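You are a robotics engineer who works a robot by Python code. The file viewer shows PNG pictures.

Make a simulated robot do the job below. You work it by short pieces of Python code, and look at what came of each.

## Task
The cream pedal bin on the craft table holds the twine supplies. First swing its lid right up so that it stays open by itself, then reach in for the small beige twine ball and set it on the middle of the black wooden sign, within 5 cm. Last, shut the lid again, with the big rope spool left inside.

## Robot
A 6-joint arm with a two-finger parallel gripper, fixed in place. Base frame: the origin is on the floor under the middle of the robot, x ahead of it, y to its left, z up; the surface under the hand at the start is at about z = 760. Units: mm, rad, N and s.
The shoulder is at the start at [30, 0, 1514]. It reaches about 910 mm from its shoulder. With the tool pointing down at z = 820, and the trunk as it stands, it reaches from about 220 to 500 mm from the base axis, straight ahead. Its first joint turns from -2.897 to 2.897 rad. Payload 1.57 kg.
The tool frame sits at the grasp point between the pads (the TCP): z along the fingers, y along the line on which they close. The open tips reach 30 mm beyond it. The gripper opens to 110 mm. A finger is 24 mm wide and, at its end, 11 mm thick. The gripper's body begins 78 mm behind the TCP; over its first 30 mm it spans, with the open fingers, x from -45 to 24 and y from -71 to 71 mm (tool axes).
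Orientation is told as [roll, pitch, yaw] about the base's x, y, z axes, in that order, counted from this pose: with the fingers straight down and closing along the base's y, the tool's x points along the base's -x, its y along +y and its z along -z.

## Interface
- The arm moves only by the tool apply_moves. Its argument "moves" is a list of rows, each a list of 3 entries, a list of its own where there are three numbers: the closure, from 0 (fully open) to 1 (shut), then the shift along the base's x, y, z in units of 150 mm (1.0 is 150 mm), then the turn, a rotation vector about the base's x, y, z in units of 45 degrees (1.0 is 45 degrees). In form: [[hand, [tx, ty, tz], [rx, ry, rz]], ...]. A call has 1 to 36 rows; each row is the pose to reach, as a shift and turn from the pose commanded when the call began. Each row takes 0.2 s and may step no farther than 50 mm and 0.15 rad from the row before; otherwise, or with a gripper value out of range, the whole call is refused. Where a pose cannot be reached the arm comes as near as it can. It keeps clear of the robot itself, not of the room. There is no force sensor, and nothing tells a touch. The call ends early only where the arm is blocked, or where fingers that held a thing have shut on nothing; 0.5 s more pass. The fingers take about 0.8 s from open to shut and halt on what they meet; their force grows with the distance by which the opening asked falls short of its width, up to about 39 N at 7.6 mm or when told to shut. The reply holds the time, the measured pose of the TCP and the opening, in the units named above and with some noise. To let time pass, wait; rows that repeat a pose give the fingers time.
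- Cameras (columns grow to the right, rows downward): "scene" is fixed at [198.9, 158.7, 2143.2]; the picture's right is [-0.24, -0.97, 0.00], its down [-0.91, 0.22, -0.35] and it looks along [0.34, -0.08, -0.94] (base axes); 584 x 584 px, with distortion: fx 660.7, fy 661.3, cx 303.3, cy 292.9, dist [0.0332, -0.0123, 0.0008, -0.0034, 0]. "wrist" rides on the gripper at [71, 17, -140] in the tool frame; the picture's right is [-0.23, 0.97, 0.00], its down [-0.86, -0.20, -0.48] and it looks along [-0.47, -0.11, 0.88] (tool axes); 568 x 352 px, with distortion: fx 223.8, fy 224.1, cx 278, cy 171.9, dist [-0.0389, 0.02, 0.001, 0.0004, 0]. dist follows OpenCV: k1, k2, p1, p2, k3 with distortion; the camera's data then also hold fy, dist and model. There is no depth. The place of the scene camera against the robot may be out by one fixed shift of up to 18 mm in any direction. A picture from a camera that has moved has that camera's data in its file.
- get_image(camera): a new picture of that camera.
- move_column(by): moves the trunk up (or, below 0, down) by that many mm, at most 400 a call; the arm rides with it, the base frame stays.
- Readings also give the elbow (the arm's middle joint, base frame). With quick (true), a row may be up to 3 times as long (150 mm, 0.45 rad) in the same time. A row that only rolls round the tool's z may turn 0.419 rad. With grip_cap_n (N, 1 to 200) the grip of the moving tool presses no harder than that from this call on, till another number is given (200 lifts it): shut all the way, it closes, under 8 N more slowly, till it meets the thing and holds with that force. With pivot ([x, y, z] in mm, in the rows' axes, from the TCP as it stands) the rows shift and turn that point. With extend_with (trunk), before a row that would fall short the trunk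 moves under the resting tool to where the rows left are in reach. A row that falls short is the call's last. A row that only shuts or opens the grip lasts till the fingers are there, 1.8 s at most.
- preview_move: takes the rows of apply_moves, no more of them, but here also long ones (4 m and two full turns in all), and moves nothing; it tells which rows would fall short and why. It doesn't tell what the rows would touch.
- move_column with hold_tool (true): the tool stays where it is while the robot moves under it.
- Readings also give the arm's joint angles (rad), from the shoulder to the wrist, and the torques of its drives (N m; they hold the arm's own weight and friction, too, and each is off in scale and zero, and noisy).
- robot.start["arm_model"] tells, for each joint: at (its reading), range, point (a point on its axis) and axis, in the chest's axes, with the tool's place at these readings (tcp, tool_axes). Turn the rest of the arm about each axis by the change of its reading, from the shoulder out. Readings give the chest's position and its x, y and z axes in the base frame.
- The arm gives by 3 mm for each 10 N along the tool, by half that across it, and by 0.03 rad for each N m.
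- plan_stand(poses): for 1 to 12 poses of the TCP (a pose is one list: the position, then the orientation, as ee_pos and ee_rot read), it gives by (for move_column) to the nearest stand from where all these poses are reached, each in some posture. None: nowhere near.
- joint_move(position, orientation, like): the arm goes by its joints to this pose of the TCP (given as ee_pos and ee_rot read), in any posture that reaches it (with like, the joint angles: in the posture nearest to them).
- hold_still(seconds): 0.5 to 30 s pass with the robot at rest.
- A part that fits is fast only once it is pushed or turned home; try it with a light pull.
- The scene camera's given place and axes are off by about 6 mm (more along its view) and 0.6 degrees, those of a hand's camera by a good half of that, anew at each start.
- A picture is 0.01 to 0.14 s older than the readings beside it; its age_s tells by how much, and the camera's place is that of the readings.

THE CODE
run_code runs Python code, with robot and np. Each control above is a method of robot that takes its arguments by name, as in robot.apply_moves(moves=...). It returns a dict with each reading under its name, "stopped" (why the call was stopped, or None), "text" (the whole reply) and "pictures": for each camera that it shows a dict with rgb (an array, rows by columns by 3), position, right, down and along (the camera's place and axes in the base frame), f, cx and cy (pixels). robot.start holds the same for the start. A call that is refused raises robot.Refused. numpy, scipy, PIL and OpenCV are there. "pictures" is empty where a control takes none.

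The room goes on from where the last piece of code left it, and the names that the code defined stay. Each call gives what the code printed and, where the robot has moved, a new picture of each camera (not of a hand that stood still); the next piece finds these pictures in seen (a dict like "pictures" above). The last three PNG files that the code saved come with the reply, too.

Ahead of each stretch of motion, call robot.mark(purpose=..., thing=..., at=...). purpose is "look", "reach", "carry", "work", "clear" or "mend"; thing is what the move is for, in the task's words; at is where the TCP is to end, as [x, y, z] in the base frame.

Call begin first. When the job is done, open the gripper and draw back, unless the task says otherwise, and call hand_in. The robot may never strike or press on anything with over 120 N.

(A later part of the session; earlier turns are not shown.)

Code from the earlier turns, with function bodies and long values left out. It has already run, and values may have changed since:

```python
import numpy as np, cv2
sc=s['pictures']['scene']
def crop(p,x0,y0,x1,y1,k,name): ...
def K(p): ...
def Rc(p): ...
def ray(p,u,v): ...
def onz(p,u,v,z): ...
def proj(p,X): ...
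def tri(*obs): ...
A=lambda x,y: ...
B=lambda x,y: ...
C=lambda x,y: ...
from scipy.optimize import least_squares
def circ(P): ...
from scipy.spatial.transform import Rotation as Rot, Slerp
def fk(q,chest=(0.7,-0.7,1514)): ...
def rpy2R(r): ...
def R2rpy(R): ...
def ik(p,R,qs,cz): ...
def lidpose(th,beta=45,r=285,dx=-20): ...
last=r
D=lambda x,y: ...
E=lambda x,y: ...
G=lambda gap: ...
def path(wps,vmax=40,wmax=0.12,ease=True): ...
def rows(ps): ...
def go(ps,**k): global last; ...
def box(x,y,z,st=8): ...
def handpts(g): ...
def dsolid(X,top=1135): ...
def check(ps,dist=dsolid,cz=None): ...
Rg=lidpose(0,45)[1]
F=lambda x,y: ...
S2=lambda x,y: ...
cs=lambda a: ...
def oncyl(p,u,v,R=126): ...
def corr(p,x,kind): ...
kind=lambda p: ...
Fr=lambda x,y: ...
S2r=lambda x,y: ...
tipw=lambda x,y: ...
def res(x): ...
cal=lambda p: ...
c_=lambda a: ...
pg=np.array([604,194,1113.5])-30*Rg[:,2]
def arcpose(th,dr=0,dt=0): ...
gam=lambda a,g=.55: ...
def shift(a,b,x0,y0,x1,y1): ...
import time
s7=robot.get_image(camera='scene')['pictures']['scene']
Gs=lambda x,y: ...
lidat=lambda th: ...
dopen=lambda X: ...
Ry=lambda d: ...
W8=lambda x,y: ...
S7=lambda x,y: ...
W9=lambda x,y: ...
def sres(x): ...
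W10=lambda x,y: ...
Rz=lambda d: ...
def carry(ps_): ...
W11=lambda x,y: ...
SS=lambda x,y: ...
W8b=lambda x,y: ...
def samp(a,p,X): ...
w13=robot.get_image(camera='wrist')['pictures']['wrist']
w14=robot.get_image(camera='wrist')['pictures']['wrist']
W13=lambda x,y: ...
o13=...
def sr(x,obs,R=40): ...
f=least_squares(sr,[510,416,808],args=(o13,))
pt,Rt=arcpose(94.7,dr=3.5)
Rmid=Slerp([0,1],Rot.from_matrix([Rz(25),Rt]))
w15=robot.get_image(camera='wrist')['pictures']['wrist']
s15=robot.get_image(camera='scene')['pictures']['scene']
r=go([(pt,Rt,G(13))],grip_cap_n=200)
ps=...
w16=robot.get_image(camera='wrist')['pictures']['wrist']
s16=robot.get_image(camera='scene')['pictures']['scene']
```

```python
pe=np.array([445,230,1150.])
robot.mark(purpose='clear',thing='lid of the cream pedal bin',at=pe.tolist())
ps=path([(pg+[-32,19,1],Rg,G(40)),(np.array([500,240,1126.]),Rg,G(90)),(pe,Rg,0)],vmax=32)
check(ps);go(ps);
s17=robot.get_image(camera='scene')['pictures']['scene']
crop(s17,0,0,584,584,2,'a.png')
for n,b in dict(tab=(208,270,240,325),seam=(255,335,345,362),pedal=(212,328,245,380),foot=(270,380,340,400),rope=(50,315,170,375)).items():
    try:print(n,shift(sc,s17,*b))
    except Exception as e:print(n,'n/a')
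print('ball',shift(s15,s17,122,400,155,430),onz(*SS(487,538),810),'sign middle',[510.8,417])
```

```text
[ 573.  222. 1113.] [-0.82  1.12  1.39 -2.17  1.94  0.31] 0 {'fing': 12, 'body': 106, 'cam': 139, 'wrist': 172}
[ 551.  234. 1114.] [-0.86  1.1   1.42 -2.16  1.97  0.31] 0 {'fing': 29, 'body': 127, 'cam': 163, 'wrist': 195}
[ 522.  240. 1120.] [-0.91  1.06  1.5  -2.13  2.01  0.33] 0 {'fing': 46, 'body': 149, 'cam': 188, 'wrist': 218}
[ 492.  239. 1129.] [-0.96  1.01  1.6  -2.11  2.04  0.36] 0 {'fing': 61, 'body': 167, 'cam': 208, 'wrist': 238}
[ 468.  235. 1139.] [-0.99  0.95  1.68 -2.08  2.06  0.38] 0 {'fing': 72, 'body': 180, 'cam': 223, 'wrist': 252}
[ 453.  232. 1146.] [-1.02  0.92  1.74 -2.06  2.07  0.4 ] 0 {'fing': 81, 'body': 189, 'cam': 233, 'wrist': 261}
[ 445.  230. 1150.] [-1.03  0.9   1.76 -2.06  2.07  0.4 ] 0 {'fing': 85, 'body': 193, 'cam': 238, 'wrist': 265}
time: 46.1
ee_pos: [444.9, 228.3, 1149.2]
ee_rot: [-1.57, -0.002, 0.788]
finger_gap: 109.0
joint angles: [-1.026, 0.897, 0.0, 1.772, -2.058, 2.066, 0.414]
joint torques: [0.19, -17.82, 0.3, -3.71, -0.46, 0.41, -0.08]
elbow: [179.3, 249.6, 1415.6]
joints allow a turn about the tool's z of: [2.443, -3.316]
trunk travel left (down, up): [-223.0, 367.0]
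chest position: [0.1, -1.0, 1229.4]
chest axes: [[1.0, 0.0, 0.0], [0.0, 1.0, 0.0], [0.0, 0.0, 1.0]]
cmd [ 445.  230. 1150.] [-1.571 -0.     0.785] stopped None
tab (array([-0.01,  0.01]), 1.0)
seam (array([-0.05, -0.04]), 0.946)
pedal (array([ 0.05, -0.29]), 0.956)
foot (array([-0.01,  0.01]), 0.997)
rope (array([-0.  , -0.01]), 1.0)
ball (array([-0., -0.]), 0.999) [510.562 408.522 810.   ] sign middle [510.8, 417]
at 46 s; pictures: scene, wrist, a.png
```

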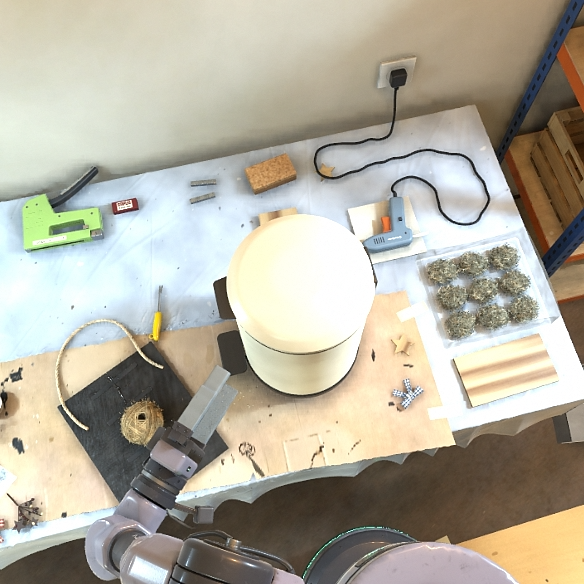

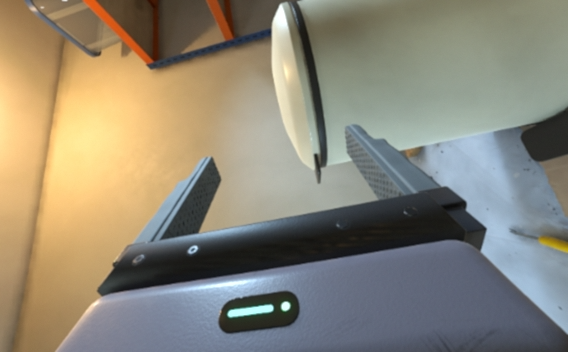

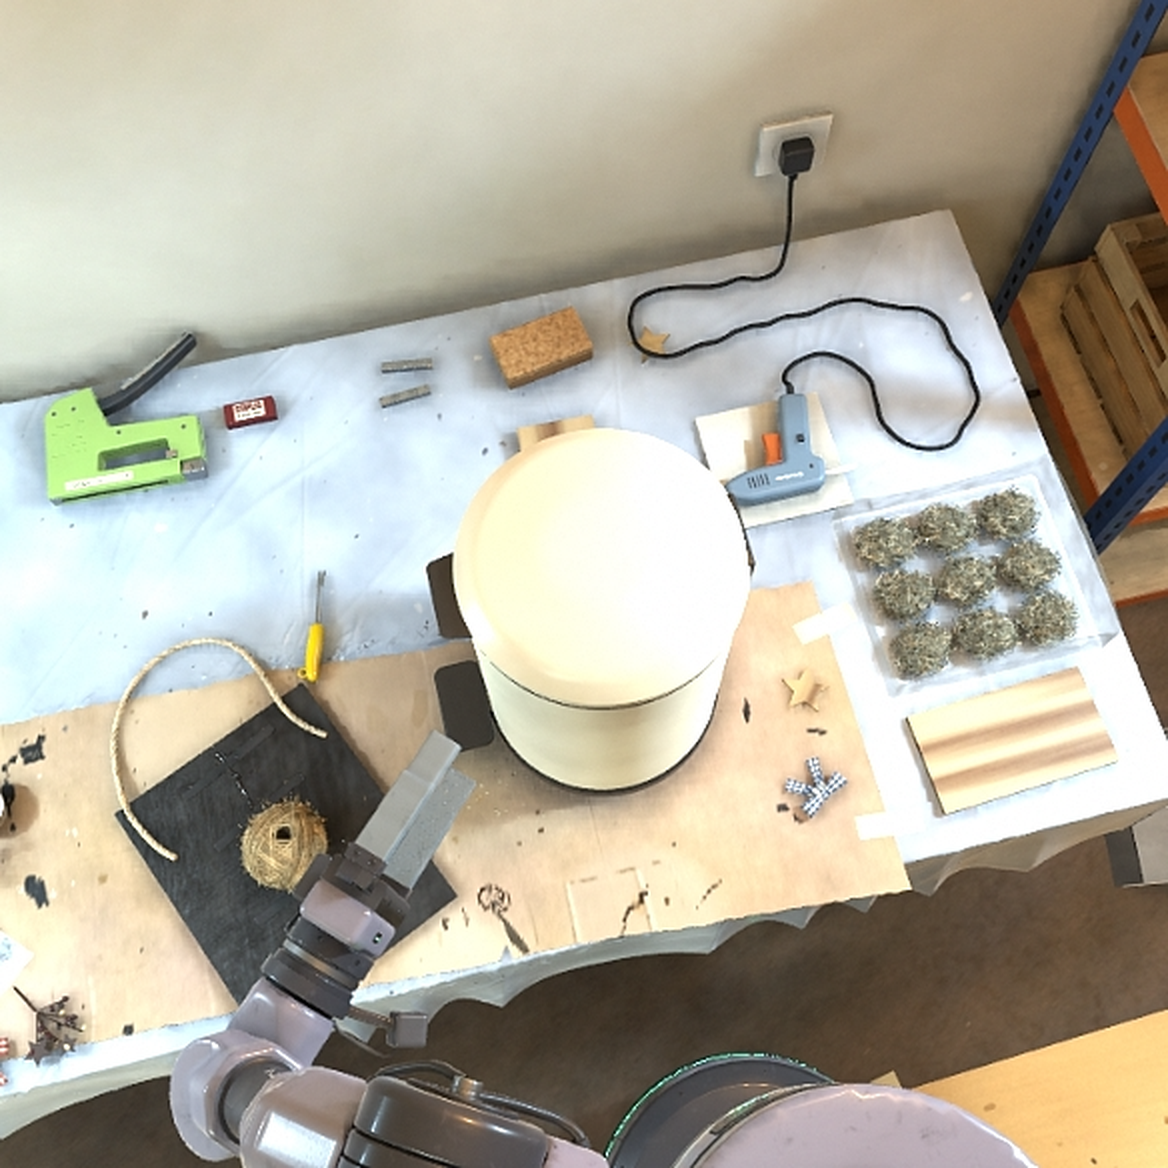

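Request:
hand_in()

```text
Handed in.
```

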